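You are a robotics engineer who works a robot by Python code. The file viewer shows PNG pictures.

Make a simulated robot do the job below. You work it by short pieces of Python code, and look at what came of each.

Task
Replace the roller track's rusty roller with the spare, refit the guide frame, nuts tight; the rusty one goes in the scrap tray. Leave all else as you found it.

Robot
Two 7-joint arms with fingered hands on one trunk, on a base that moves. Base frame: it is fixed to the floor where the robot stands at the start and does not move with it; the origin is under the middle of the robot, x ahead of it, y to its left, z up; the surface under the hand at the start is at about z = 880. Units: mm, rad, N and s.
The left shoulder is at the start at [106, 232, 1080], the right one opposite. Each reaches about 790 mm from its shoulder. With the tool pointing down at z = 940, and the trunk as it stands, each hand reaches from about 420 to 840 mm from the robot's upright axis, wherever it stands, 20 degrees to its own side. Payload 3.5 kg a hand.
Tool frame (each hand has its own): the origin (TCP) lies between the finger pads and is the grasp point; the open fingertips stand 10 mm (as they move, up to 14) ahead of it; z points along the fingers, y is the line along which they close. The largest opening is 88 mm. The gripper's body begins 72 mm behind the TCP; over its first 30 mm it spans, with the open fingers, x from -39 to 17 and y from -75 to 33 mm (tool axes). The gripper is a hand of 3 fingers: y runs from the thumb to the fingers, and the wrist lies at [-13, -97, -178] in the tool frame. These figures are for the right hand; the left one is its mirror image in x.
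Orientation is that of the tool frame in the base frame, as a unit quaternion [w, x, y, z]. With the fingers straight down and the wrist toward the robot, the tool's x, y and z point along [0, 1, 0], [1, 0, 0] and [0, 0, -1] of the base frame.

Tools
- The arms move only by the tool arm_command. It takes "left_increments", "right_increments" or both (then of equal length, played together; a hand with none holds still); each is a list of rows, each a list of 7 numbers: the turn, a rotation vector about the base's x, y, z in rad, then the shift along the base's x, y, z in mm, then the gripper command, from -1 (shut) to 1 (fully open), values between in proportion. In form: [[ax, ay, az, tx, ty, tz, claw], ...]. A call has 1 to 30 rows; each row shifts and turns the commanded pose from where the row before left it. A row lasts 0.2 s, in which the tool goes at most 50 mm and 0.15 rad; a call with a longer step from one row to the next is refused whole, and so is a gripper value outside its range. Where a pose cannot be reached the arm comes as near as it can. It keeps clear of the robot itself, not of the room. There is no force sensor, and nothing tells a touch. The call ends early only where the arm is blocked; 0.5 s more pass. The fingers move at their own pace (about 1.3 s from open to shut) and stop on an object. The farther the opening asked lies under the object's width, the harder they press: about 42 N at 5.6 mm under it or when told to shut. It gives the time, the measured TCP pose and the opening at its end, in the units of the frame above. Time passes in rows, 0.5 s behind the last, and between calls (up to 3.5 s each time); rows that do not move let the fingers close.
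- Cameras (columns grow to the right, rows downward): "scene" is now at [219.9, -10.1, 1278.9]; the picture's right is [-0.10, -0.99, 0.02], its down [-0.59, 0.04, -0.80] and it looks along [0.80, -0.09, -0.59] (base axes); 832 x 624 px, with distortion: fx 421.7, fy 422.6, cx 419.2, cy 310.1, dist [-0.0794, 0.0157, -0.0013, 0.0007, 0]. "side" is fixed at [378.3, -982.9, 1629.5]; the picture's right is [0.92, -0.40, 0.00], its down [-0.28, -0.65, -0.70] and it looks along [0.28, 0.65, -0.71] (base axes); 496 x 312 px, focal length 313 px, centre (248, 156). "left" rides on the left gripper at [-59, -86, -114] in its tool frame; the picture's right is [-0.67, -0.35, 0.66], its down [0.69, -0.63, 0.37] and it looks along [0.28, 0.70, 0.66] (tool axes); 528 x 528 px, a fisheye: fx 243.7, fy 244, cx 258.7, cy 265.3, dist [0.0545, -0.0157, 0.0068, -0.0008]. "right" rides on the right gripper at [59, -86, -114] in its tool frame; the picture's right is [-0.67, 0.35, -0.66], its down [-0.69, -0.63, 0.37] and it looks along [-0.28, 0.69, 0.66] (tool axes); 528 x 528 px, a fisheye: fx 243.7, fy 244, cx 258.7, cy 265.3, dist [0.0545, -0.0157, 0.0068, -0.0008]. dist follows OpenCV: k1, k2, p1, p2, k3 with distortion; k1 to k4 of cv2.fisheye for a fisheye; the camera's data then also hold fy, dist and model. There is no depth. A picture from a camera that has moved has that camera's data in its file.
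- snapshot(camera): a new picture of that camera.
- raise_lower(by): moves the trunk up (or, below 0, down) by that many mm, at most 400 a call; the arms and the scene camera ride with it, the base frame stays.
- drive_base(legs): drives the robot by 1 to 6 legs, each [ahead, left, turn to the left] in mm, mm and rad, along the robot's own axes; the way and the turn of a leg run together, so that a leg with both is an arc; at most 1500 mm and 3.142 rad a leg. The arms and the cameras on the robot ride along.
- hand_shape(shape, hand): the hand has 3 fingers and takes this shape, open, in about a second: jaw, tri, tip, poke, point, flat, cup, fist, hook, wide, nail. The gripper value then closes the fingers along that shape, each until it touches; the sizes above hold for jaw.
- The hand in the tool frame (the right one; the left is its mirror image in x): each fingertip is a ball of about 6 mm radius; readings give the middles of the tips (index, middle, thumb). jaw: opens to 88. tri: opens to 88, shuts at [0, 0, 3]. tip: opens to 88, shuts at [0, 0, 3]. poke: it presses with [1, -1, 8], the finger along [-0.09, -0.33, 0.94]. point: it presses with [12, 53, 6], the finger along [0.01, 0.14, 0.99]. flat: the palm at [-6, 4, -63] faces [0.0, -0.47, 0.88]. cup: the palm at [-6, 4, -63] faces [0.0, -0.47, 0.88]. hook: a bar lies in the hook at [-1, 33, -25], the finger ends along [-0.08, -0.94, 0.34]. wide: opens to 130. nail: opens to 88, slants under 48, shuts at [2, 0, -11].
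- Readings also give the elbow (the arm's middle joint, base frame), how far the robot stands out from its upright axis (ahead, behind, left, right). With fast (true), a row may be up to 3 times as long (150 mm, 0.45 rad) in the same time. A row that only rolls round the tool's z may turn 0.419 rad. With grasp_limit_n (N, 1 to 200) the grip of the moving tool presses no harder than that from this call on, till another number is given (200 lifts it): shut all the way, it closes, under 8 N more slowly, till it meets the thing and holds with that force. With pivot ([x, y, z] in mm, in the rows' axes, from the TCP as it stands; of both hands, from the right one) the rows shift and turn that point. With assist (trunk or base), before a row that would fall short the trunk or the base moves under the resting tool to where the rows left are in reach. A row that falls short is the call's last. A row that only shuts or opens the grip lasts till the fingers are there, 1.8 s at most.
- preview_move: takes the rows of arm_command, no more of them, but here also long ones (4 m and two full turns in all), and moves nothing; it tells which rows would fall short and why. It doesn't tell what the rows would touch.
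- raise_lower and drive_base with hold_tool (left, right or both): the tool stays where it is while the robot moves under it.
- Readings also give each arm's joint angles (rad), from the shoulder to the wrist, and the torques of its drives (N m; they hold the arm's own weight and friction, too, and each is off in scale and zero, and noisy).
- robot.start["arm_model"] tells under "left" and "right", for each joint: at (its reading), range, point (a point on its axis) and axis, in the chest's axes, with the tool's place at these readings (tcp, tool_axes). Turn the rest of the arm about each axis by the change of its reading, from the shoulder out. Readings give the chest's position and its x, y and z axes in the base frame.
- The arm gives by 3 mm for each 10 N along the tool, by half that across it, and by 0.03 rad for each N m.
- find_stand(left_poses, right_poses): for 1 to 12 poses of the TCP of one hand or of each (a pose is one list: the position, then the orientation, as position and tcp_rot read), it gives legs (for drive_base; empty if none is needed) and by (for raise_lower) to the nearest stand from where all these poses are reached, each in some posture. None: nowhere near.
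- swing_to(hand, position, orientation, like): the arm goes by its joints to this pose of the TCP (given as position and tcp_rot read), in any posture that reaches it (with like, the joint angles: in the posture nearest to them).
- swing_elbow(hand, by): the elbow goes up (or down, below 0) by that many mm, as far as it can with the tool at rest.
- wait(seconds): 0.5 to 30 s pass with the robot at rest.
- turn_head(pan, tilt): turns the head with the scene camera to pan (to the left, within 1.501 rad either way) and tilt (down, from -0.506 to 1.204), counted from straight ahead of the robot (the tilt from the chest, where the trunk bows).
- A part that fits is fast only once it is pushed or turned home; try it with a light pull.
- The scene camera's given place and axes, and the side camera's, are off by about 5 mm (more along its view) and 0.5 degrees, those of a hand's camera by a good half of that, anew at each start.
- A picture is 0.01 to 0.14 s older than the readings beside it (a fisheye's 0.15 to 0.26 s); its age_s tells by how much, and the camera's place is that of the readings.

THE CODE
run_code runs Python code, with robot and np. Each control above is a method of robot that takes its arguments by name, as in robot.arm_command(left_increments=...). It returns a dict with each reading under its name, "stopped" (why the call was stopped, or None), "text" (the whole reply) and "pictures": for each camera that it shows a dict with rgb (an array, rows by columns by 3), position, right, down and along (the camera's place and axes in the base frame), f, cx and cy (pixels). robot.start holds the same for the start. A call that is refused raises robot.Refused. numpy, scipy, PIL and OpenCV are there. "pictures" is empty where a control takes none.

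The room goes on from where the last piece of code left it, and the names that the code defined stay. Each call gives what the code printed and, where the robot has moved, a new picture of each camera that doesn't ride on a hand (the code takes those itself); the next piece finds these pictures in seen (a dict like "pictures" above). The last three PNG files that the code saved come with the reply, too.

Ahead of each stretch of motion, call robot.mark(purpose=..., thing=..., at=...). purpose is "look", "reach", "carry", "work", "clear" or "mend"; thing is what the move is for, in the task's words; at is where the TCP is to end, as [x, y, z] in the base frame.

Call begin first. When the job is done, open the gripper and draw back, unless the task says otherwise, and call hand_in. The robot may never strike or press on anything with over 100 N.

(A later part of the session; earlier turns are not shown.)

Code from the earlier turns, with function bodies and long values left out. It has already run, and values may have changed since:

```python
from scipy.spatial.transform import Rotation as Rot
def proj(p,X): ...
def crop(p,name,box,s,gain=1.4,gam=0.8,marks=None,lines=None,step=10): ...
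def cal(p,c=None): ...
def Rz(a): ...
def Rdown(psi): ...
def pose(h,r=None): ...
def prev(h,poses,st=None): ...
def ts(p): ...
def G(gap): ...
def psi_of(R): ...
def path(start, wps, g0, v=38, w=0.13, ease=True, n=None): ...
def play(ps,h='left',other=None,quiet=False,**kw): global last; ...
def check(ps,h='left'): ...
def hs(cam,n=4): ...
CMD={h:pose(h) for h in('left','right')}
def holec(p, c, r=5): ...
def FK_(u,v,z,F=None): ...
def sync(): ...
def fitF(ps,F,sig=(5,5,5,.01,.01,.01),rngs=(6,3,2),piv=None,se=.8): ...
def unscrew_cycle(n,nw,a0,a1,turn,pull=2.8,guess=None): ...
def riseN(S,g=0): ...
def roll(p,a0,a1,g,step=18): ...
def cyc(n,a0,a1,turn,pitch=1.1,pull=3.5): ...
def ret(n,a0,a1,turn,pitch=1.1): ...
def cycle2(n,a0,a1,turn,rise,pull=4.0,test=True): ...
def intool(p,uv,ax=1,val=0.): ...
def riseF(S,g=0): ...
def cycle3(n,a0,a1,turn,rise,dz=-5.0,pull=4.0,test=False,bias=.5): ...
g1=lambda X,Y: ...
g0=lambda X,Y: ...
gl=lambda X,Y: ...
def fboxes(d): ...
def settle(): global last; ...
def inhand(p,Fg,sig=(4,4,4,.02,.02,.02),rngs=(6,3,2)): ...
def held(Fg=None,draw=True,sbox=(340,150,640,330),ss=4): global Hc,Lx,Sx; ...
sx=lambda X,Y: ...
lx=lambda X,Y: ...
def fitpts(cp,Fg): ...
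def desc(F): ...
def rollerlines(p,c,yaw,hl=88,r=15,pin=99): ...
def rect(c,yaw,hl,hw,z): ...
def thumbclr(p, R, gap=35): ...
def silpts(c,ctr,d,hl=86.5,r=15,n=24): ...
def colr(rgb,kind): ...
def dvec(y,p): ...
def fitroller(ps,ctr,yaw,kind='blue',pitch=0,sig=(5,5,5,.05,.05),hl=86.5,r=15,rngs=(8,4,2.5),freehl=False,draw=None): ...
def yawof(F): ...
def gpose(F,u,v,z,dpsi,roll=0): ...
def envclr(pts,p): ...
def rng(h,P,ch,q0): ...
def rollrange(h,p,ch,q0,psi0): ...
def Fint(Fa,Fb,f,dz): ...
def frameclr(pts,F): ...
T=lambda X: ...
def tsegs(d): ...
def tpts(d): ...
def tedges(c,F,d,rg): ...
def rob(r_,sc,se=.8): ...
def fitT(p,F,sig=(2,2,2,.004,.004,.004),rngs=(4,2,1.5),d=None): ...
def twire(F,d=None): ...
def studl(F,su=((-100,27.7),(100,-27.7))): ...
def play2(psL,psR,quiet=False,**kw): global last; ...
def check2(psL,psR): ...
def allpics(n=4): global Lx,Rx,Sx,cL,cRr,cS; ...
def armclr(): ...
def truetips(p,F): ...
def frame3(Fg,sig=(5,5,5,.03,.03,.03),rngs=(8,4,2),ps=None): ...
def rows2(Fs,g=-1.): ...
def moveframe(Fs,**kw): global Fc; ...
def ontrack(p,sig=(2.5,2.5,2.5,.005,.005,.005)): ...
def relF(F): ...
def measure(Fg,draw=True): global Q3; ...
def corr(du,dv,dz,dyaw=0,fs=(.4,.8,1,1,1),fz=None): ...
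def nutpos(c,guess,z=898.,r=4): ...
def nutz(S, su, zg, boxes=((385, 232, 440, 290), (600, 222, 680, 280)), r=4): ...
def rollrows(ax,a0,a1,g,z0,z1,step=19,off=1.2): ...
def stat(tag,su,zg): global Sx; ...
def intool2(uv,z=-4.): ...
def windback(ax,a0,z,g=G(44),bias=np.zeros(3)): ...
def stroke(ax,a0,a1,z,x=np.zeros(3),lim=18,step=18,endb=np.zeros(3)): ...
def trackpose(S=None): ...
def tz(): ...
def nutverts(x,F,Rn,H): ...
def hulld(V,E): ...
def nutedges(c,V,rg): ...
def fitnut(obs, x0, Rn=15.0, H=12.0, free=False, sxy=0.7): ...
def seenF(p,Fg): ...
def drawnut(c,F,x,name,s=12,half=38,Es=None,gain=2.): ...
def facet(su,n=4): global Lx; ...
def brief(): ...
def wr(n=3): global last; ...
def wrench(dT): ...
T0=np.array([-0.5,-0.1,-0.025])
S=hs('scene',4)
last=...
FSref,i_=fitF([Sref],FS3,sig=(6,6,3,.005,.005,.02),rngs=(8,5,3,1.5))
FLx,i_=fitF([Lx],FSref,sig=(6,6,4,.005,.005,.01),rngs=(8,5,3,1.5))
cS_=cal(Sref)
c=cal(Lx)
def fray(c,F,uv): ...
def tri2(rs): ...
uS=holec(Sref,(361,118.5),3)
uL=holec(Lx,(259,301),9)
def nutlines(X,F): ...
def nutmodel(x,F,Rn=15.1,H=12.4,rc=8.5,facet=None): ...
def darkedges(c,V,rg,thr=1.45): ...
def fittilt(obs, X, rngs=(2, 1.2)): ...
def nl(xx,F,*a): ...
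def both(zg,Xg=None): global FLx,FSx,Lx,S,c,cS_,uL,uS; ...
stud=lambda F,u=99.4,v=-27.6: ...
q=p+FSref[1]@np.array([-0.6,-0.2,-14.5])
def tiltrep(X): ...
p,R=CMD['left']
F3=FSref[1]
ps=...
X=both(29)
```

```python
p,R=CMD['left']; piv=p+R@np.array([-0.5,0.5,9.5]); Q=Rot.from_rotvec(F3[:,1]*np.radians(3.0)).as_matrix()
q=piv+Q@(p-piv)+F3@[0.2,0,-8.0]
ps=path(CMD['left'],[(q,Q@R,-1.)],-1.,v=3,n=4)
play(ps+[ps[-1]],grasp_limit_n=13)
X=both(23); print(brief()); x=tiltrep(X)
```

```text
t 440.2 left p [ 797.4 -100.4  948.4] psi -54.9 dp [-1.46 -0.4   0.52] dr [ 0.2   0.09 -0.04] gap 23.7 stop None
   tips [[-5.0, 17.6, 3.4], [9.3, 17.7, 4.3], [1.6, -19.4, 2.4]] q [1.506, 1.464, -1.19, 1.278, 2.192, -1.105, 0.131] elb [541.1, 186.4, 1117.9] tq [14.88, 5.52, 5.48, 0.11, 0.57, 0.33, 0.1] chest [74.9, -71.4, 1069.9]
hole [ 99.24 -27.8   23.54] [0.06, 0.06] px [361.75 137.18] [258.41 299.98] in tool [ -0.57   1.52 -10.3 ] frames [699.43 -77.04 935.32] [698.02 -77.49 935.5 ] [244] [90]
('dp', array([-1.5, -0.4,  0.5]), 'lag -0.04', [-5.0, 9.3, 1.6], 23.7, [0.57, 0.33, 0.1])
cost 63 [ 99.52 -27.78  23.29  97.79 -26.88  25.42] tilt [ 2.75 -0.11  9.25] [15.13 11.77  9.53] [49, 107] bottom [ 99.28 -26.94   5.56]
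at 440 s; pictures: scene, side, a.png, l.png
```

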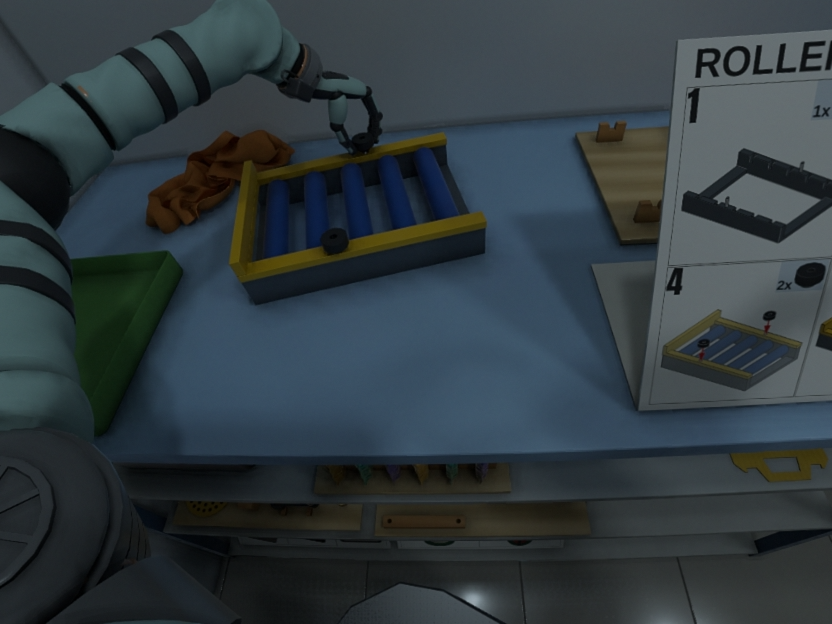

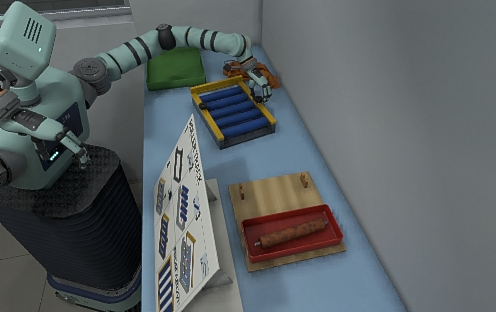

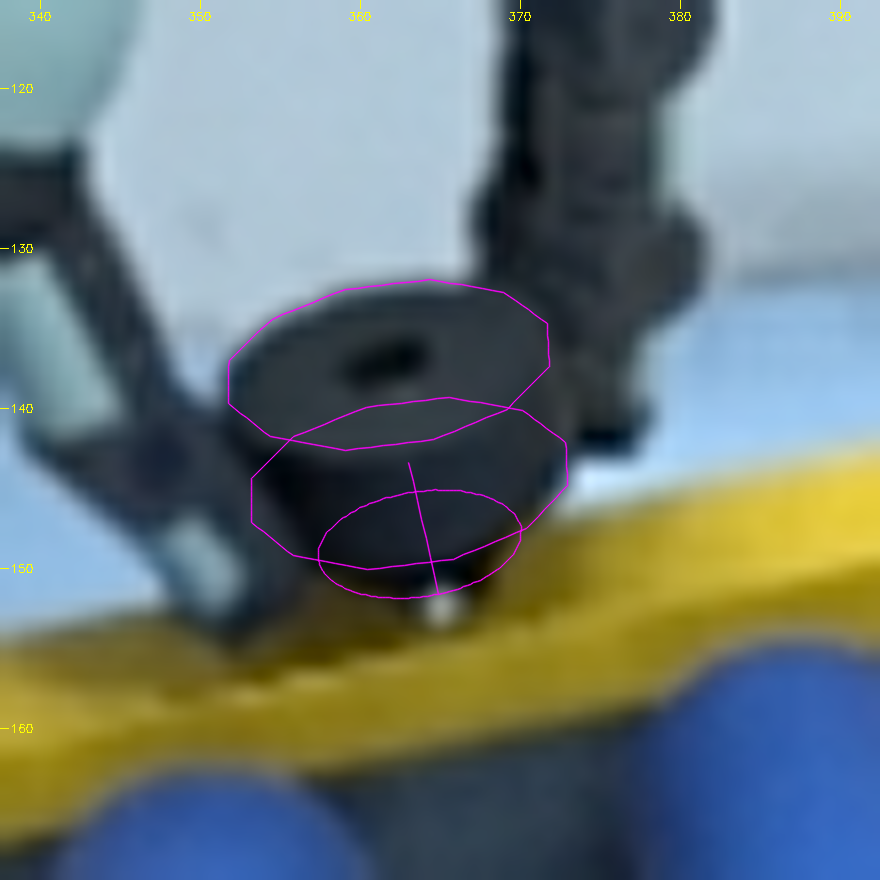

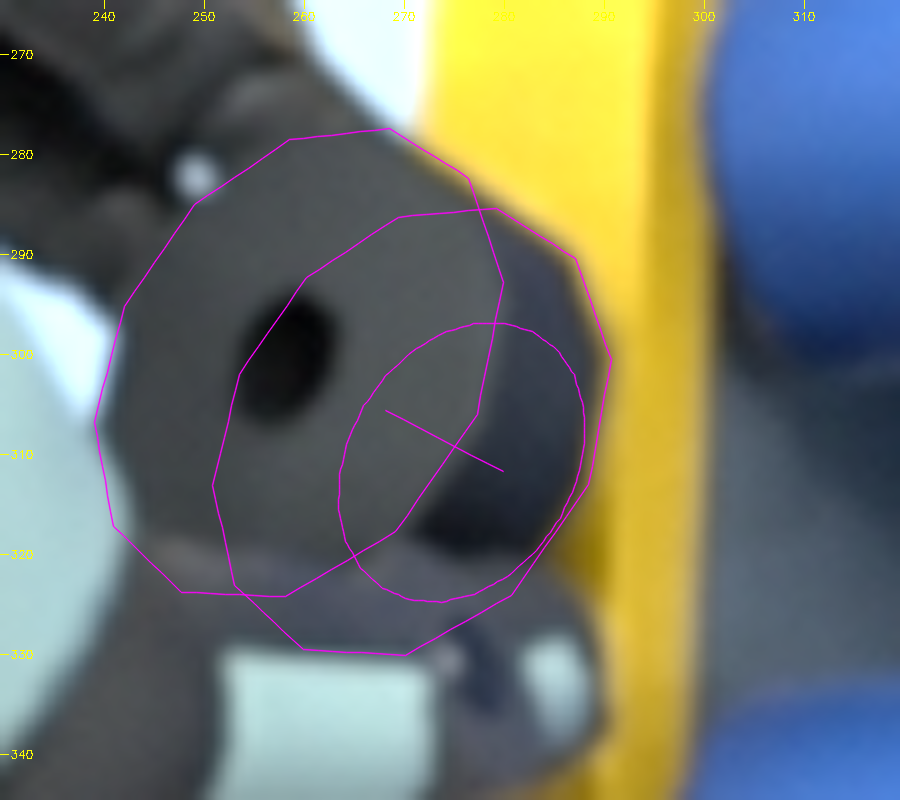

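```python
p,R=CMD['left']; axF=p+R@np.array([-0.3,0.3,0.]); p1=p+[0,0,-1.3]; axF[2]=p1[2]
def about(p,R,ax,deg): Q=Rz(np.radians(deg)); return ax+Q@(p-ax),Q@R
rows=[(p1,R,-1.)]+[(*about(p1,R,axF,-a),-1.) for a in (5,13,21,29,37,42)]
print(axF,check(rows))
for a0,a1 in((70,-100),(75,-100),(70,-105)):
    print(a0,a1,prev('left',[(axF+[0,0,4],Rdown(a)) for a in (-97,-40,20,a0,20,-40,-90,a1)]))
if check(rows) is None:
    robot.mark(purpose='work',thing='far nut: screw it down',at=[float(v) for v in axF])
    play(rows+[rows[-1]],grasp_limit_n=13)
    X=both(23); print(brief()); x=tiltrep(X)
```

```text
[ 798.79 -100.42  946.58] None
70 -100 ([], '')
75 -100 ([], '')
70 -105 ([], '')
t 442.0 left p [ 799.2 -100.4  949.5] psi -96.7 dp [ 0.08 -0.24  2.92] dr [-0.36  0.13  0.15] gap 24.2 stop None
   tips [[-4.8, 18.5, 2.6], [9.5, 17.1, 2.7], [-0.4, -17.9, 1.5]] q [1.529, 1.1, -0.89, 0.553, 2.616, -1.901, -0.585] elb [564.3, 86.2, 1089.9] tq [19.06, 7.67, 3.1, 0.71, -0.04, -0.06, 0.02] chest [73.3, -70.9, 1070.4]
hole [100.01 -27.45  22.72] [0.38, 0.38] px [361.75 139.48] [259.01 298.94] in tool [-0.99  1.02 -7.36] frames [699.34 -76.81 935.07] [697.89 -76.76 934.21] [243] [114]
('dp', array([ 0.1, -0.2,  2.9]), 'lag 0.15', [-4.8, 9.5, -0.4], 24.2, [-0.04, -0.06, 0.02])
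cost 76 [ 98.46 -27.78  23.55  99.7  -26.59  23.15] tilt [ 1.6  -0.22  4.76] [15.42 11.75 10.02] [46, 89] bottom [100.08 -26.95   4.73]
at 442 s; pictures: scene, side, a.png, l.png
```

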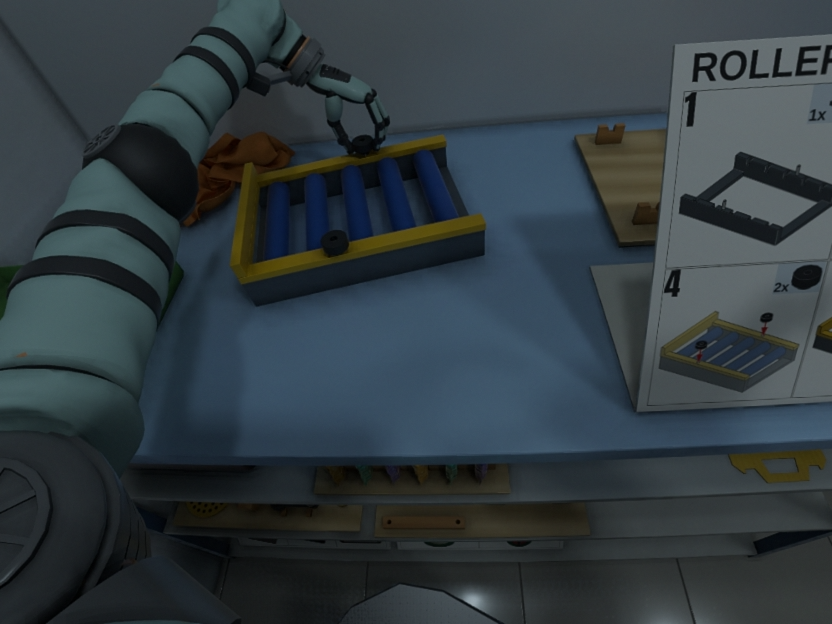

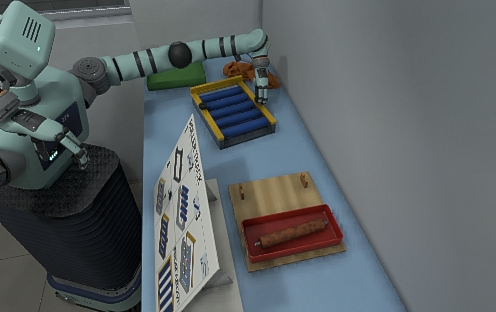

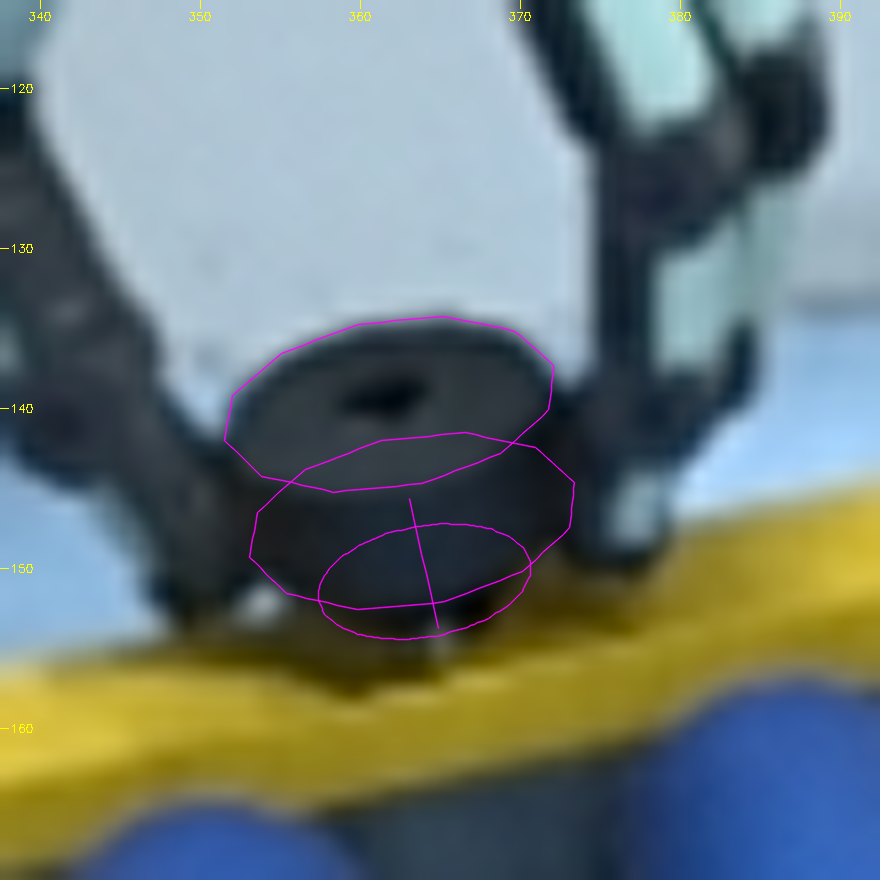

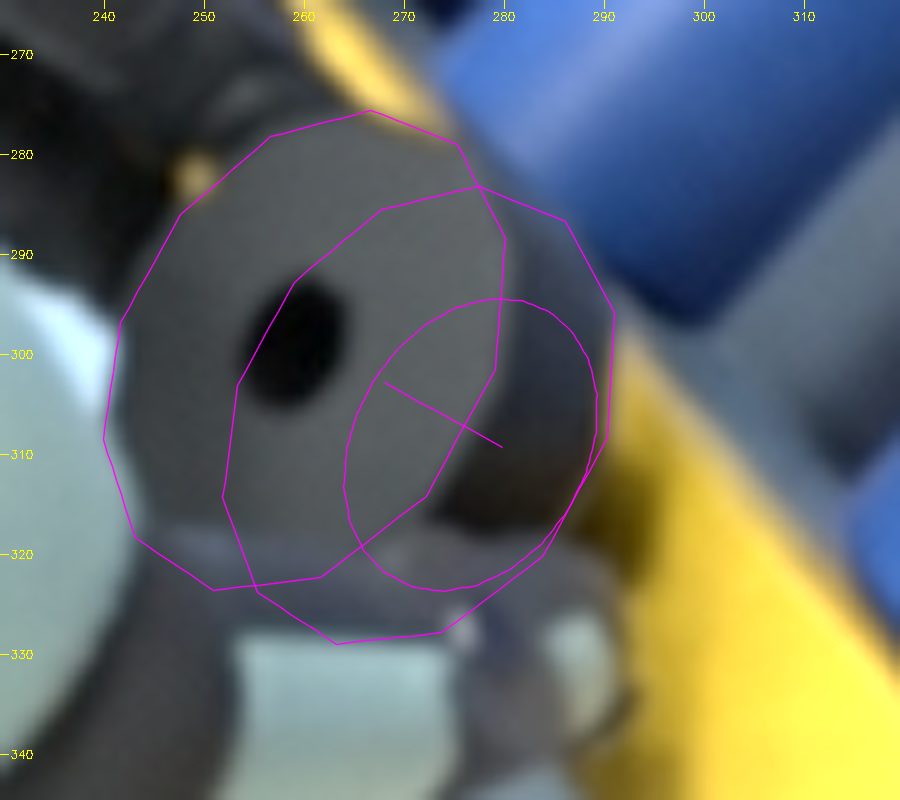

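```python
def rolls(p,a0,a1,g,step=21):
    k=int(np.ceil(abs(a1-a0)/step))+1; wt=np.ones(k); wt[[0,-1]]=0.5; f=np.cumsum(wt)/wt.sum()
    return [(p,Rdown(a0+(a1-a0)*x),g) for x in f]
p,R=CMD['left']; pF=np.array([798.8,-100.2,952.3])
rows=[(p,R,G(44)),((p+pF)/2,Rdown(-95),G(44)),(pF,Rdown(-88),G(44))]+rolls(pF,-88,76,G(44))
play(rows+[rows[-1]]); armclr()
Lx=hs('left',4); c,F=seenF(Lx,FSref); p,R=pose('left'); uv=holec(Lx,(260,304),9); print(uv,intool2(uv))
suF=(99.3,-27.6); r=fitnut([(c,F)],np.array([suF[0],suF[1],22.8]),15.32,12.9,sxy=.4); print(r[:3],'in tool',R.T@(FK_(*r[0][:3],F)-p)); drawnut(c,F,r[0],'f1.png',gain=2.5)
```

```text
t 446.8 left p [ 797.9 -101.   953. ] psi 75.7 dp [-0.9 -0.8  0.7] dr [ 0.01  0.11 -0.25] gap 43.0 stop None
   tips [[-6.0, 27.7, 3.3], [9.8, 27.9, 4.4], [-0.1, -28.9, 2.4]] q [1.887, 0.913, -1.679, 0.757, 2.306, -2.393, 3.011] elb [549.8, 10.4, 1140.1] tq [22.37, 4.93, 4.02, -2.78, -0.4, -0.21, 0.01] chest [73.9, -72.0, 1070.7]
left elbow [ 540.  107. 1139.] wall,bench,card [437.  84. 253.]
right elbow [   7. -547. 1247.] wall,bench,card [847. 352. 213.]
[260.45 306.14] [ 2.42 -1.72 -4.  ]
(array([100.19, -27.23,  25.06,   1.52,  15.32,  12.9 ]), [45], 0.3) in tool [-0.16 -0.14 -6.27]
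at 447 s; pictures: scene, side, f1.png
```

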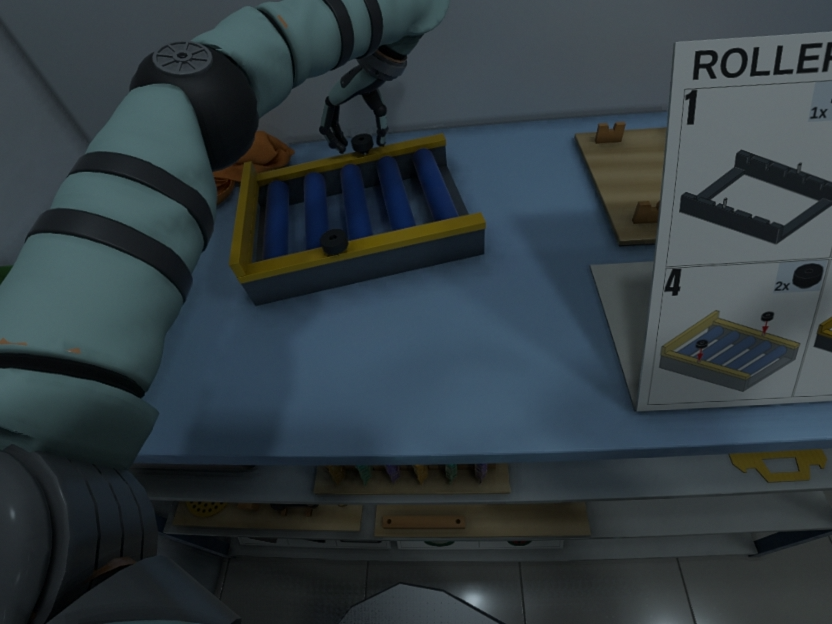

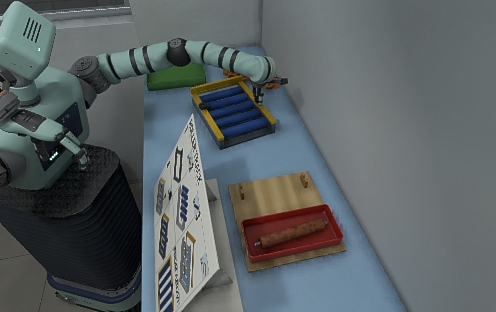

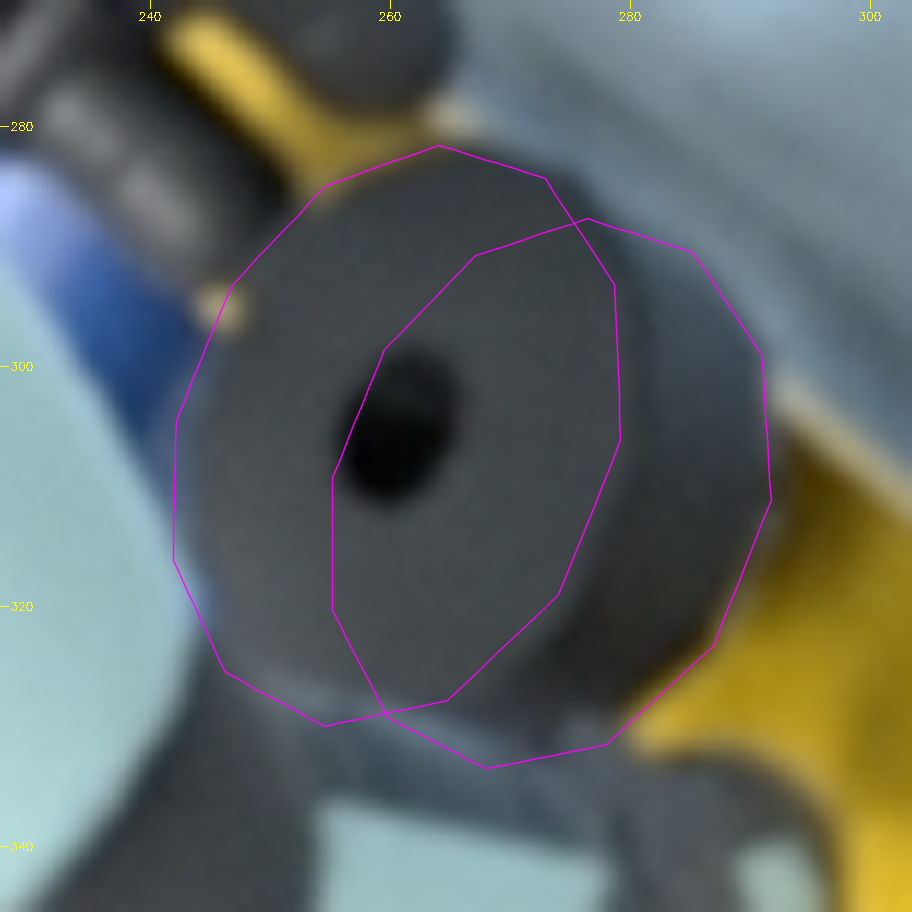

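```python
logF=[(35,22.8)]
def farz(zg):
    global S,Lx,cS_,c,FSx,FLx,uS,uL
    S=hs('scene',4); FSx,i1=fitF([S],FSref,sig=(3,3,2,.004,.004,.01),rngs=(4,2,1.5)); cS_=cal(S)
    uS=holec(S,proj(cS_,FK_(*suF,zg,FSx))[0],3); o,d=fray(cS_,FSx,uS); k=(suF[0]-o[0])/d[0]; Xs=o+k*d
    Lx=hs('left',3); c,FLx=seenF(Lx,FSref); uL=holec(Lx,(260,303),9); r=fitnut([(c,FLx)],np.array([suF[0],suF[1],Xs[2]]),15.32,12.9,sxy=.4); p,R=pose('left')
    print('t',last['time_s'],'nut z %.2f v %.1f'%(Xs[2],Xs[1]),'facet %.1f'%r[0][3],'px',uL.round(1),'in tool',(R.T@(FK_(*suF,Xs[2],FLx)-p)).round(1),'track',(FSx[0]-FSref[0]).round(1),'%.2f'%(yawof(FSx)-yawof(FSref)),brief(),last['stopped'])
    return Xs[2]
def turn(a0,a1,lim=18,step=19,close=True):
    p=CMD['left'][0]; rows=([(p,Rdown(a0),-1.)] if close else [])+rolls(p,a0,a1,-1.,step)
    play(rows,grasp_limit_n=lim,quiet=True)
turn(76,-94); z=farz(22.2); logF.append((205,z)); armclr(); print(last['left_joint angles'])
```

```text
t 450.0 nut z 22.81 v -27.6 facet 18.7 px [260.3 303.1] in tool [ 3.7 -5.  -7.6] track [ 0.1 -0.2 -0. ] -0.01 ('dp', array([-3.5, -2.3,  0.9]), 'lag -0.01', [-4.9, 10.1, -0.6], 20.9, [-0.12, 0.37, -0.09]) None
left elbow [ 529.  225. 1092.] wall,bench,card [335.  76. 387.]
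right elbow [   7. -547. 1246.] wall,bench,card [847. 352. 213.]
[1.487, 1.234, -0.967, 0.833, 2.566, -1.67, -0.567]
at 450 s; pictures: scene, side
```

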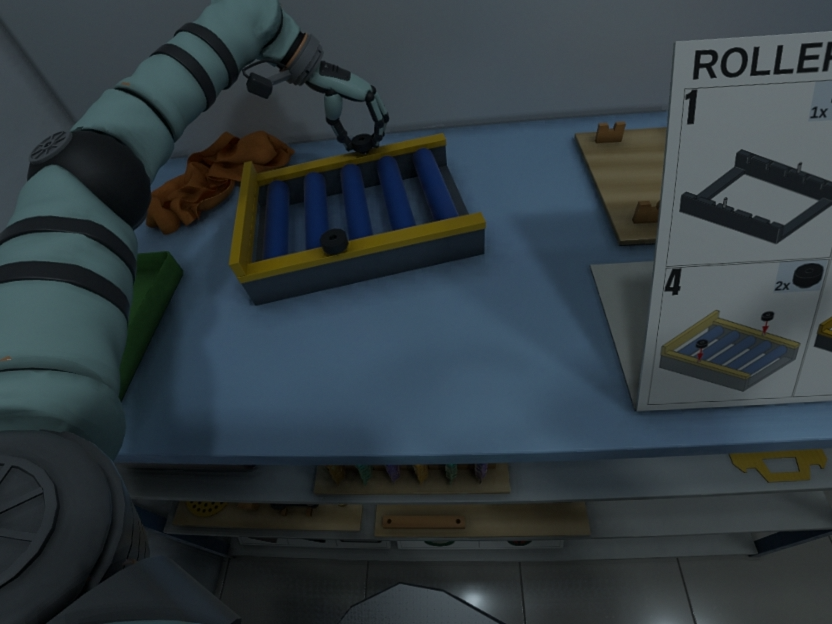

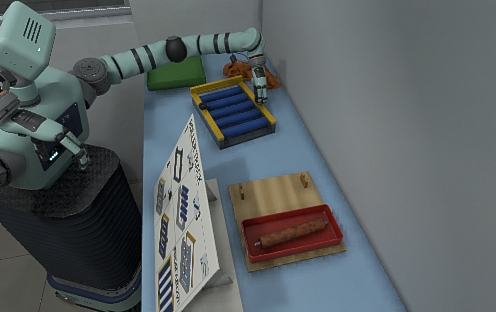

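```python
def cycle(a0=76,a1=-94,dz=-0.6,lim=18,dxy=(0,0)):
    p,R=CMD['left']; ac=psi_of(R); q=p+[dxy[0],dxy[1],dz]
    rows=[(q,R,G(44)),(q,R,G(44))]+rolls(q,ac,a0,G(44))+[(q,Rdown(a0),-1.)]+rolls(q,a0,a1,-1.,19)
    play(rows,grasp_limit_n=lim,quiet=True)
for i in range(2):
    cycle(); z=farz(logF[-1][1]-0.6); logF.append((logF[-1][0]+170,z)); print('   ',last['left_joint angles'],ts(np.array(last['left_elbow'])))
    if last['stopped'] or last['left_finger_gap']<17 or np.abs(FSx[0]-FSref[0]).max()>2: break
```

```text
t 457.5 nut z 22.16 v -27.4 facet 20.1 px [259.3 303.8] in tool [-0.3  0.1 -4.3] track [-0.2 -0.   0.2] 0.00 ('dp', array([-0.1, -0.7,  0.1]), 'lag -0.01', [-6.2, 10.2, -0.7], 23.2, [-0.65, -0.16, -0.07]) None
    [1.491, 1.237, -0.979, 0.836, 2.569, -1.669, -0.569] [ 529.  226. 1093.]
t 464.6 nut z 21.86 v -27.8 facet 6.0 px [260.8 302.1] in tool [-0.3 -1.  -5.9] track [-0.1 -0.   0.1] -0.00 ('dp', array([-0.1, -2.7,  1.1]), 'lag -0.13', [-5.2, 8.3, -0.7], 21.1, [-0.54, -0.72, -0.06]) None
    [1.477, 1.227, -0.944, 0.824, 2.555, -1.681, -0.571] [ 529.  228. 1090.]
at 465 s; pictures: scene, side
```

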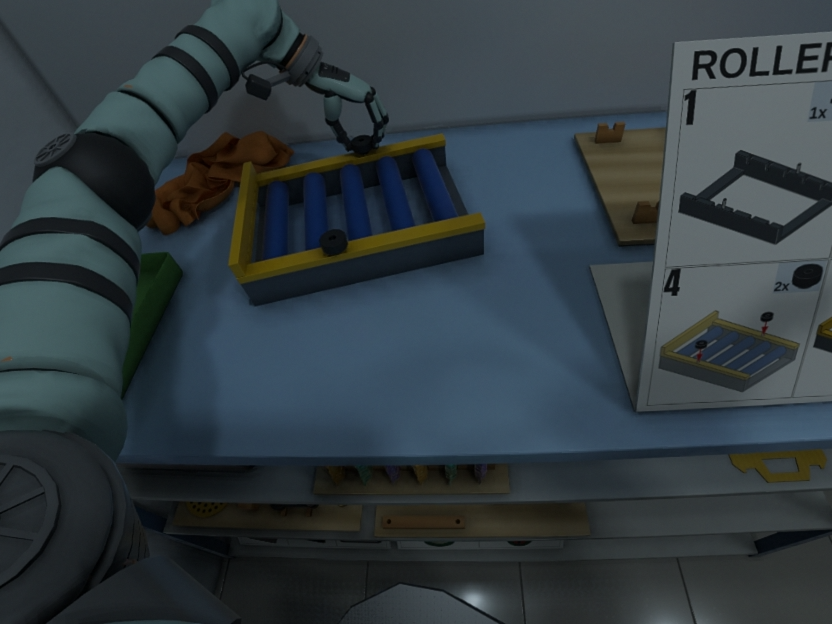

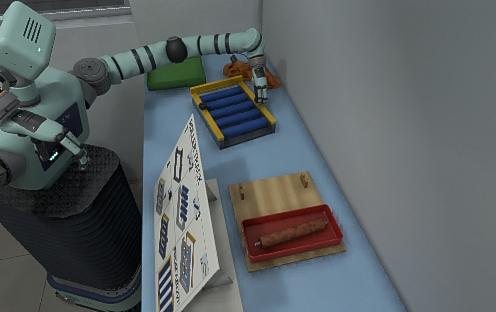

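```python
for i in range(3):
    cycle(); z=farz(logF[-1][1]-0.6); logF.append((logF[-1][0]+170,z)); print('   ',last['left_joint angles'],ts(np.array(last['left_elbow'])))
    if last['stopped'] or last['left_finger_gap']<17 or np.abs(FSx[0]-FSref[0]).max()>2 or last['left_fingertips'][2][0]<-4.5: break
print(logF)
```

```text
t 471.7 nut z 21.15 v -27.7 facet 5.3 px [261.5 302.6] in tool [-0.2  0.2 -5.8] track [-0.1  0.   0. ] 0.02 ('dp', array([-0.9, -1.2,  1.1]), 'lag -0.01', [-4.1, 8.9, -0.7], 22.2, [-0.44, -0.25, -0.01]) None
    [1.473, 1.22, -0.944, 0.817, 2.55, -1.681, -0.569] [ 528.  221. 1089.]
t 478.8 nut z 20.90 v -27.8 facet 14.5 px [259.5 302. ] in tool [ 1.6 -1.  -6. ] track [-0.3  0.   0.3] 0.01 ('dp', array([-1.5, -1.5,  0. ]), 'lag -0.13', [-5.6, 9.8, -1.0], 23.3, [-0.04, 0.0, 0.03]) None
    [1.497, 1.241, -0.993, 0.834, 2.581, -1.667, -0.574] [ 531.  224. 1092.]
t 485.9 nut z 19.79 v -27.4 facet 4.4 px [259.6 301.2] in tool [ 0.5  0.8 -5.7] track [-0.3 -0.   0.3] 0.00 ('dp', array([-0.2, -1.1,  0.1]), 'lag -0.01', [-4.0, 9.3, 0.1], 23.1, [-0.18, -0.87, 0.11]) None
    [1.466, 1.229, -0.948, 0.829, 2.557, -1.667, -0.578] [ 530.  227. 1091.]
[(35, 22.8), (205, np.float64(22.811204228297356)), (375, np.float64(22.156108336770842)), (545, np.float64(21.858403294274183)), (715, np.float64(21.15425810422198)), (885, np.float64(20.898195395154175)), (1055, np.float64(19.78515799395109))]
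at 486 s; pictures: scene, side
```

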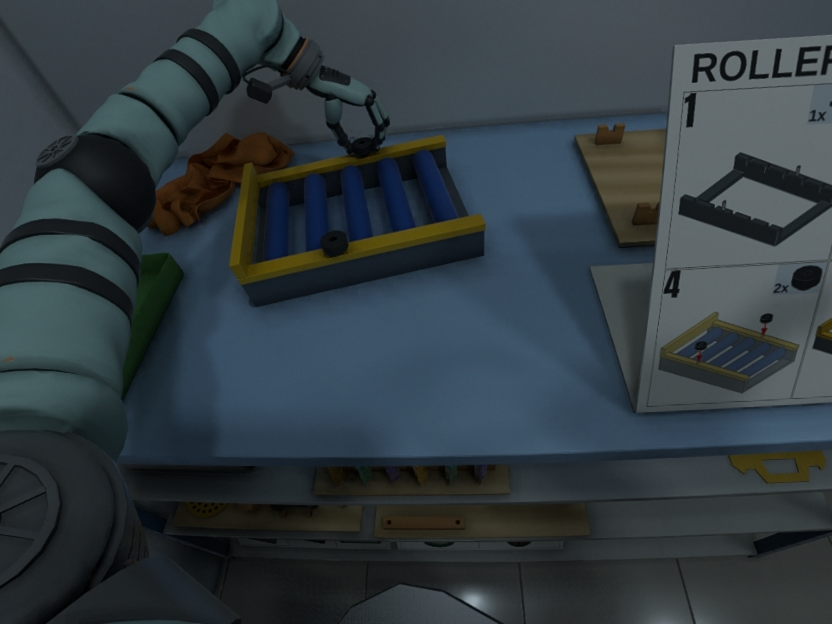

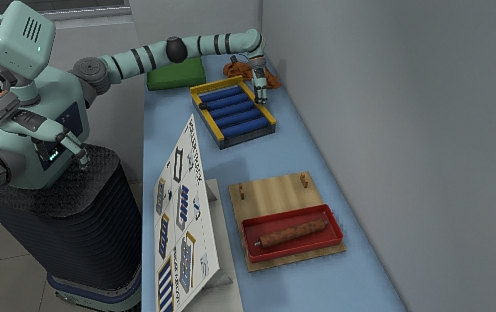

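```python
for i in range(2):
    cycle(dz=-0.4); z=farz(logF[-1][1]-0.6); logF.append((logF[-1][0]+170,z)); print('   ',last['left_joint angles'],ts(np.array(last['left_elbow'])))
    if last['stopped'] or last['left_finger_gap']<17 or np.abs(FSx[0]-FSref[0]).max()>2 or last['left_fingertips'][2][0]<-3.5: break
crop(cS_,'a.png',(338,120,393,170),16,gain=2.8)
crop(c,'l.png',(225,262,315,345),10,gain=2.5)
```

```text
t 493.1 nut z 19.56 v -27.6 facet 16.5 px [258.8 302.6] in tool [ 2.9  0.6 -6.1] track [-0.4  0.1  0.3] 0.00 ('dp', array([-1.7, -1.1,  0. ]), 'lag -0.36', [-4.9, 10.8, -0.4], 22.8, [-0.18, -0.37, -0.01]) None
    [1.47, 1.229, -0.953, 0.833, 2.555, -1.667, -0.578] [ 530.  227. 1091.]
t 500.3 nut z 18.73 v -27.5 facet 6.5 px [259.  301.6] in tool [ 0.4  0.7 -6.1] track [-0.1 -0.2  0.1] -0.01 ('dp', array([-0.6, -1. , -0.4]), 'lag -0.13', [-5.2, 9.2, 0.5], 22.8, [0.35, -0.5, 0.13]) None
    [1.482, 1.234, -0.983, 0.836, 2.567, -1.655, -0.581] [ 528.  227. 1092.]
at 500 s; pictures: scene, side, a.png, l.png
```

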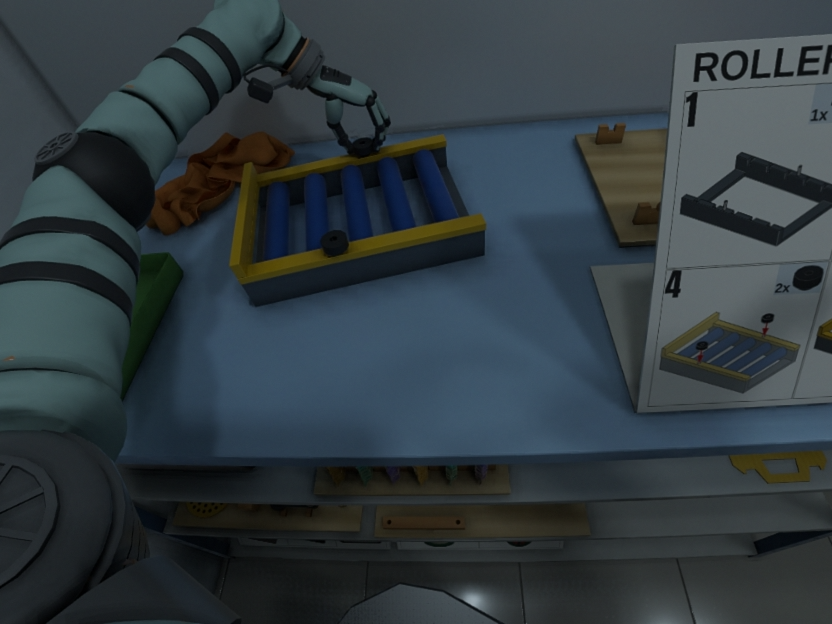

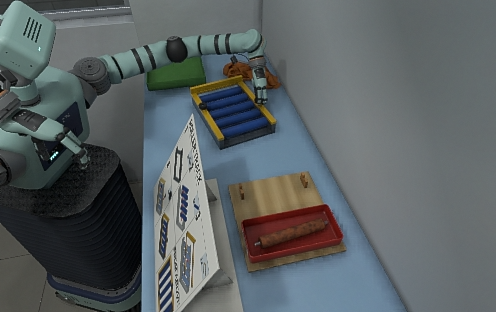

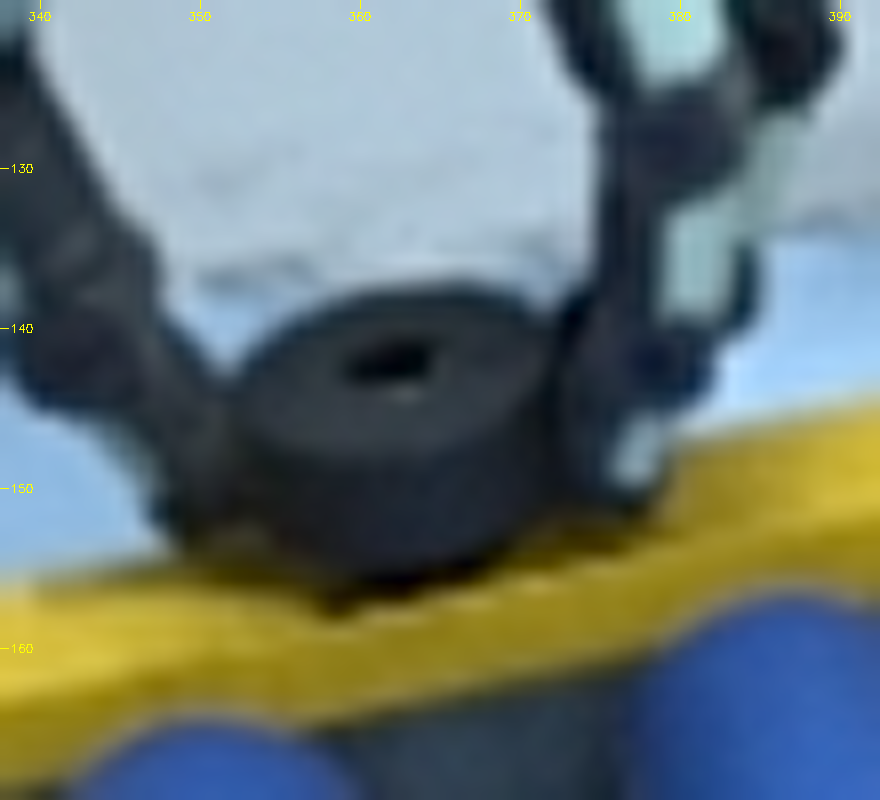

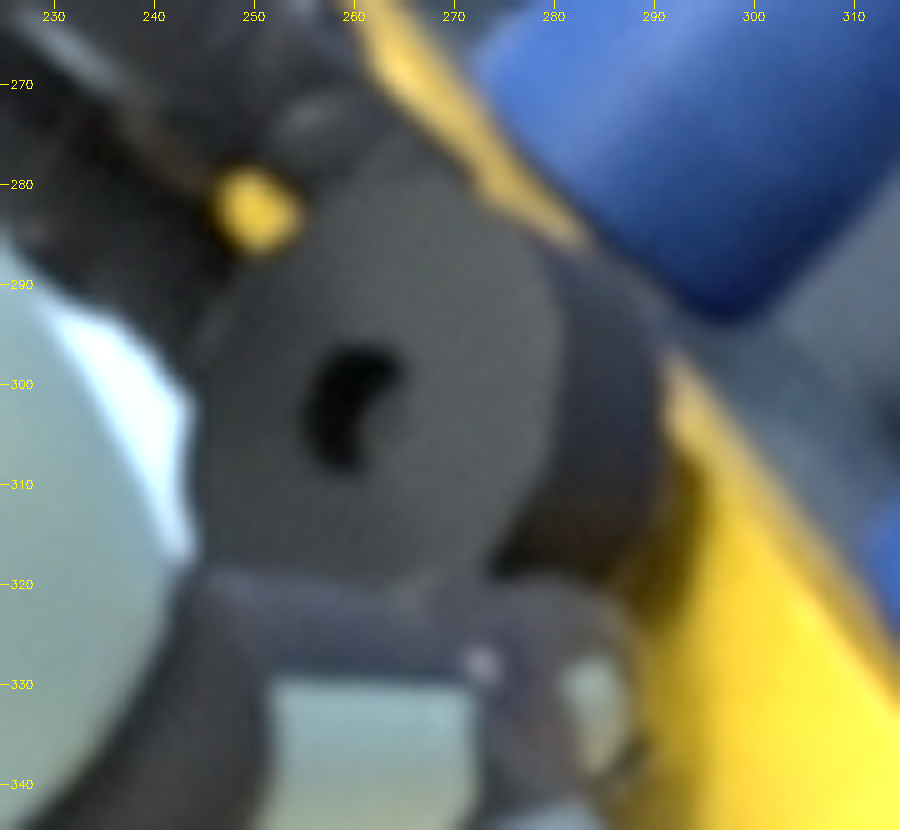

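```python
robot.mark(purpose='work',thing='far nut: tighten it',at=[float(v) for v in CMD['left'][0]])
cycle(a0=45,a1=-10,dz=0.0); z=farz(18.4); logF.append((logF[-1][0]+55,z))
print(wrench(np.array(last['left_joint torques'][4:])-T0),last['left_fingertips'])
r=fitnut([(c,FLx)],np.array([suF[0],suF[1],18.2]),15.32,12.9,sxy=.4); print(r[:3]); drawnut(c,FLx,r[0],'f1.png',gain=2.5)
```

```text
t 505.8 nut z 17.25 v -31.1 facet 12.8 px [262.2 302. ] in tool [-3.2 -0.9 -3.5] track [-0.1 -0.3  0.1] 0.04 ('dp', array([-0.5, -0.4, -0.3]), 'lag 0.02', [-5.4, 9.9, 0.0], 22.3, [0.04, 0.14, -0.07]) None
[-1.52 -2.72  0.08] [[-5.4, 19.1, 3.7], [9.9, 15.3, 2.5], [0.0, -19.9, 2.4]]
(array([ 99.79, -26.03,  19.  ,  11.62,  15.32,  12.9 ]), [68], 0.26)
at 506 s; pictures: scene, side, f1.png
```

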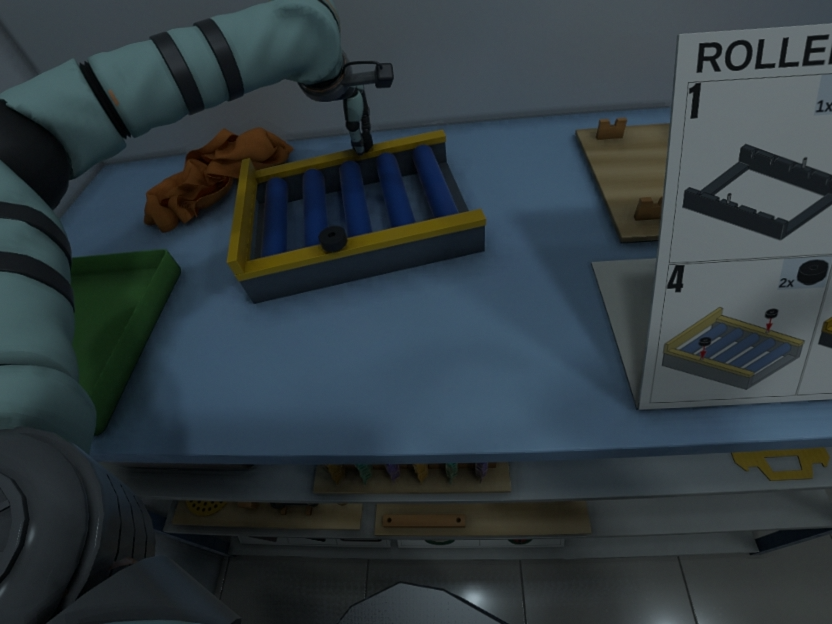

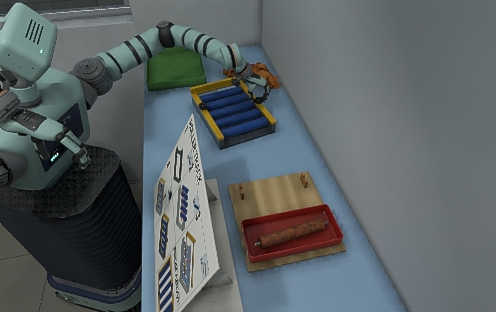

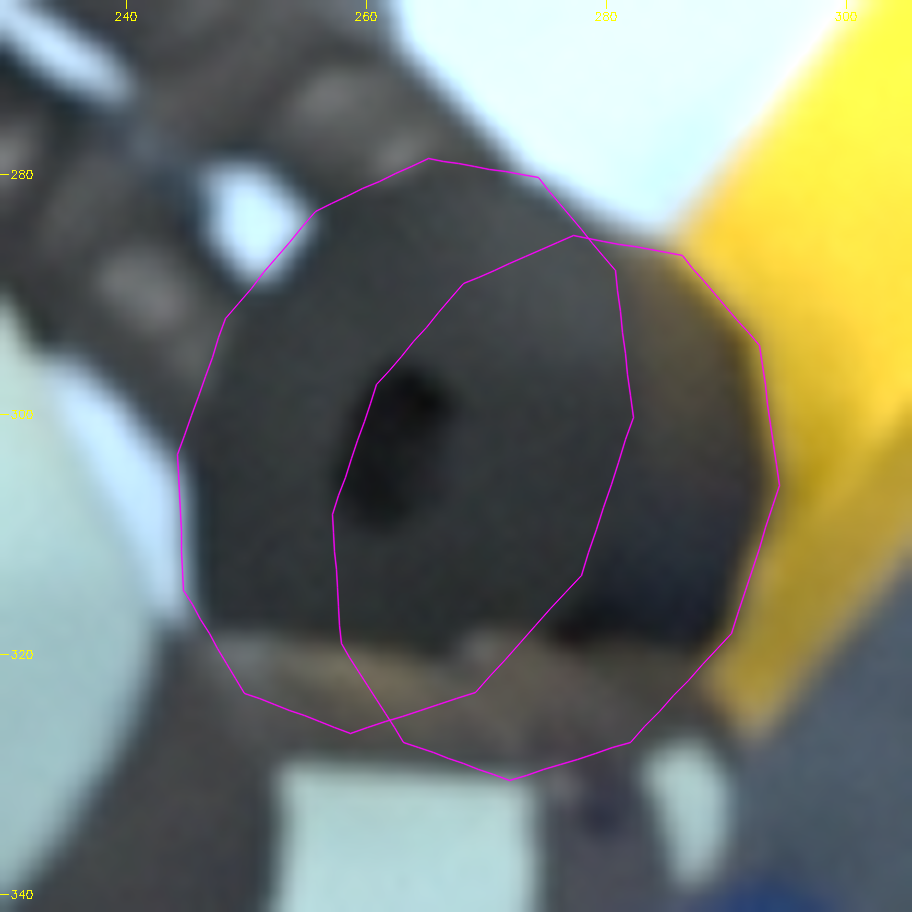

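```python
def farfacet(n=4):
    global Lx,c,FLx
    Lx=hs('left',n); c,FLx=seenF(Lx,FSref); r=fitnut([(c,FLx)],np.array([suF[0],suF[1]+.8,18.5]),15.32,12.9,sxy=.5); p,R=pose('left')
    print('t',last['time_s'],'psi %.1f'%psi_of(R),'fit',r[0][:4].round(1),r[1],r[2],'in tool',(R.T@(FK_(*r[0][:3],FLx)-p)).round(1),'W',wrench(np.array(last['left_joint torques'][4:])-T0).round(2),brief()); return r
a=-10
for i in range(4):
    a1=max(a-22,-96); p=CMD['left'][0]
    play([(p,Rdown((a+a1)/2),-1.),(p,Rdown(a1),-1.)],grasp_limit_n=18,quiet=True); a=a1
    r=farfacet()
    if last['left_joint torques'][6]<-0.2 or last['left_fingertips'][2][0]<-3 or last['left_finger_gap']<18 or last['stopped']: break
drawnut(c,FLx,r[0],'f1.png',gain=2.5)
```

```text
t 506.5 psi -31.8 fit [100.  -23.2  18.7  24.2] [70] 0.18 in tool [ 0.3  1.8 -4.7] W [-2.11 -3.06  0.03] ('dp', array([-0.4, -0.7, -0.3]), 'lag 0.15', [-5.4, 10.1, -0.7], 21.4, [0.07, -0.1, -0.02])
t 507.3 psi -54.1 fit [100.1 -25.3  17.1   1.3] [49] 1.93 in tool [-0.5  4.6 -3.2] W [-3.79 -1.77  0.19] ('dp', array([-0.3, -0.9, -0.3]), 'lag -0.11', [-5.4, 10.1, -0.7], 21.3, [0.16, -0.23, -0.08])
t 508.1 psi -76.0 fit [ 98.6 -28.6  13.9  11.5] [74] 0.39 in tool [ 0.8 -1.1 -5. ] W [-5.54 -1.3   0.13] ('dp', array([-0.7, -1.8,  0.5]), 'lag 0.02', [-5.4, 8.9, 0.3], 22.4, [0.24, -0.57, 0.02])
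t 508.8 psi -95.6 fit [ 97.4 -27.9  18.1  25.8] [32] 0.33 in tool [-0.3 -3.3 -7. ] W [-6.14 -0.24  0.22] ('dp', array([-0.5, -1.7,  0.6]), 'lag 0.38', [-4.2, 8.9, -0.3], 22.6, [0.06, -0.79, -0.02])
at 509 s; pictures: scene, side, f1.png
```

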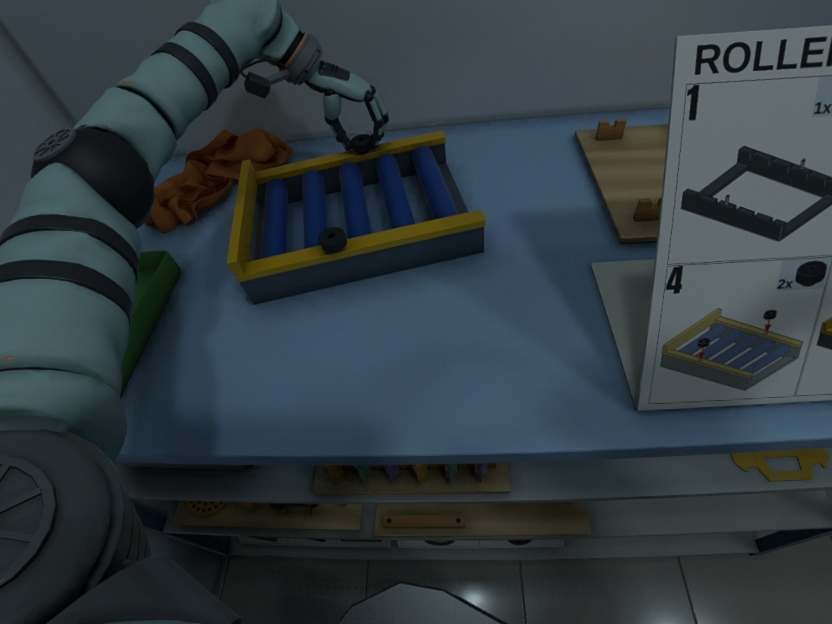

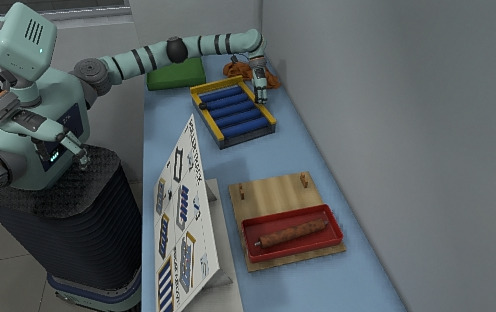

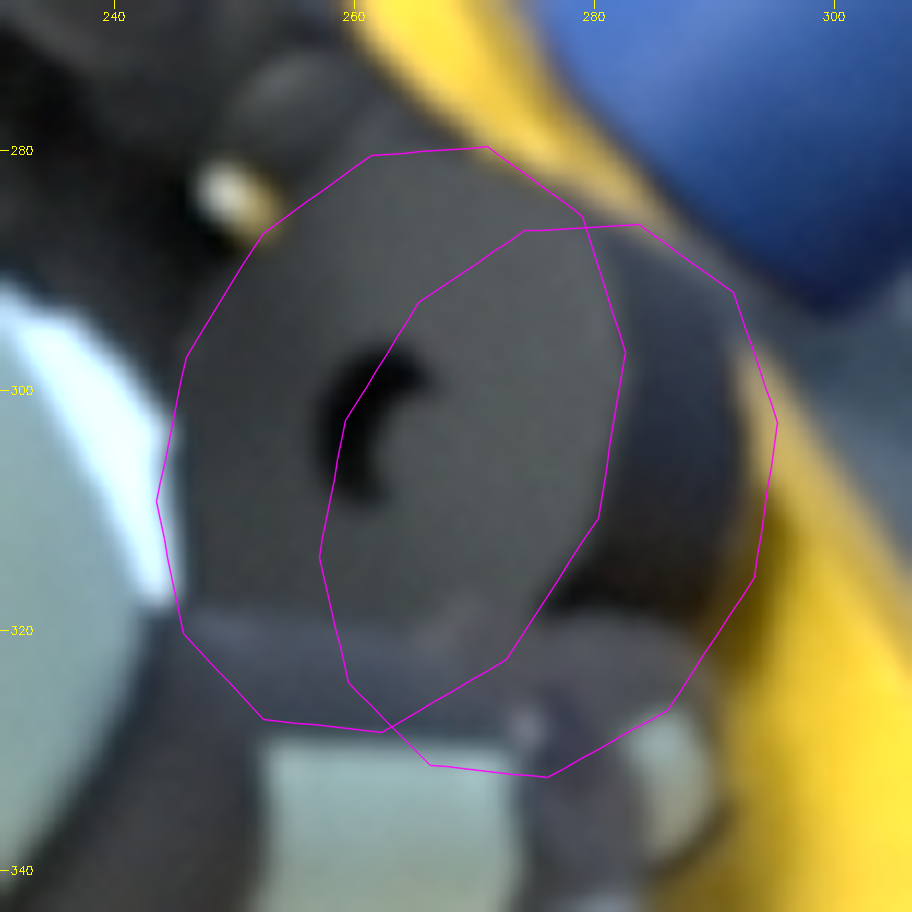

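```python
cycle(a0=15,a1=-10,dz=-0.2); a=-10; tot=1536+25
def seated(): return last['left_joint torques'][6]<-0.2 or last['left_fingertips'][2][0]<-3 or last['left_finger_gap']<18 or last['stopped']
r=farfacet()
for i in range(3):
    if seated(): break
    a1=a-20; p=CMD['left'][0]
    play([(p,Rdown((a+a1)/2),-1.),(p,Rdown(a1),-1.)],grasp_limit_n=18,quiet=True); a=a1; tot+=20
    r=farfacet()
print(tot,last['left_fingertips']); drawnut(c,FLx,r[0],'f1.png',gain=2.5)
```

```text
t 513.9 psi -9.8 fit [100.1 -26.7  18.3  16.2] [64] 0.16 in tool [-2.   1.3 -4. ] W [-6.31  2.08  0.28] ('dp', array([-1. ,  1.4,  0.5]), 'lag 0.18', [-4.6, 10.1, -2.8], 25.9, [-0.13, 1.15, -0.04])
t 514.8 psi -29.6 fit [100.1 -25.9  18.3   0.7] [63] 0.17 in tool [-1.5  1.7 -4.3] W [-7.79  4.09  0.4 ] ('dp', array([-0.6,  1.8,  0.6]), 'lag 0.41', [-5.1, 9.8, -2.8], 23.4, [0.38, 1.48, -0.07])
t 515.7 psi -49.6 fit [ 98.9 -25.4  19.8  28.5] [93] 0.2 in tool [-5.8 -0.1 -7.2] W [-13.19   0.87   0.42] ('dp', array([ 2.9,  1.7, -0.8]), 'lag 0.39', [-5.1, 9.1, 5.1], 21.5, [1.91, 0.93, 0.04])
t 516.7 psi -69.6 fit [ 98.7 -26.8  19.5  28.6] [73] 0.16 in tool [-8.9  3.9 -4.6] W [-13.14   0.46   0.31] ('dp', array([ 2.9,  1.1, -0.4]), 'lag 0.39', [-4.7, 9.2, 2.2], 18.7, [1.8, -0.3, 0.12])
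1621 [[-4.7, 19.5, 2.9], [9.2, 10.0, 1.3], [2.2, -12.1, 1.5]]
at 517 s; pictures: scene, side, f1.png
```

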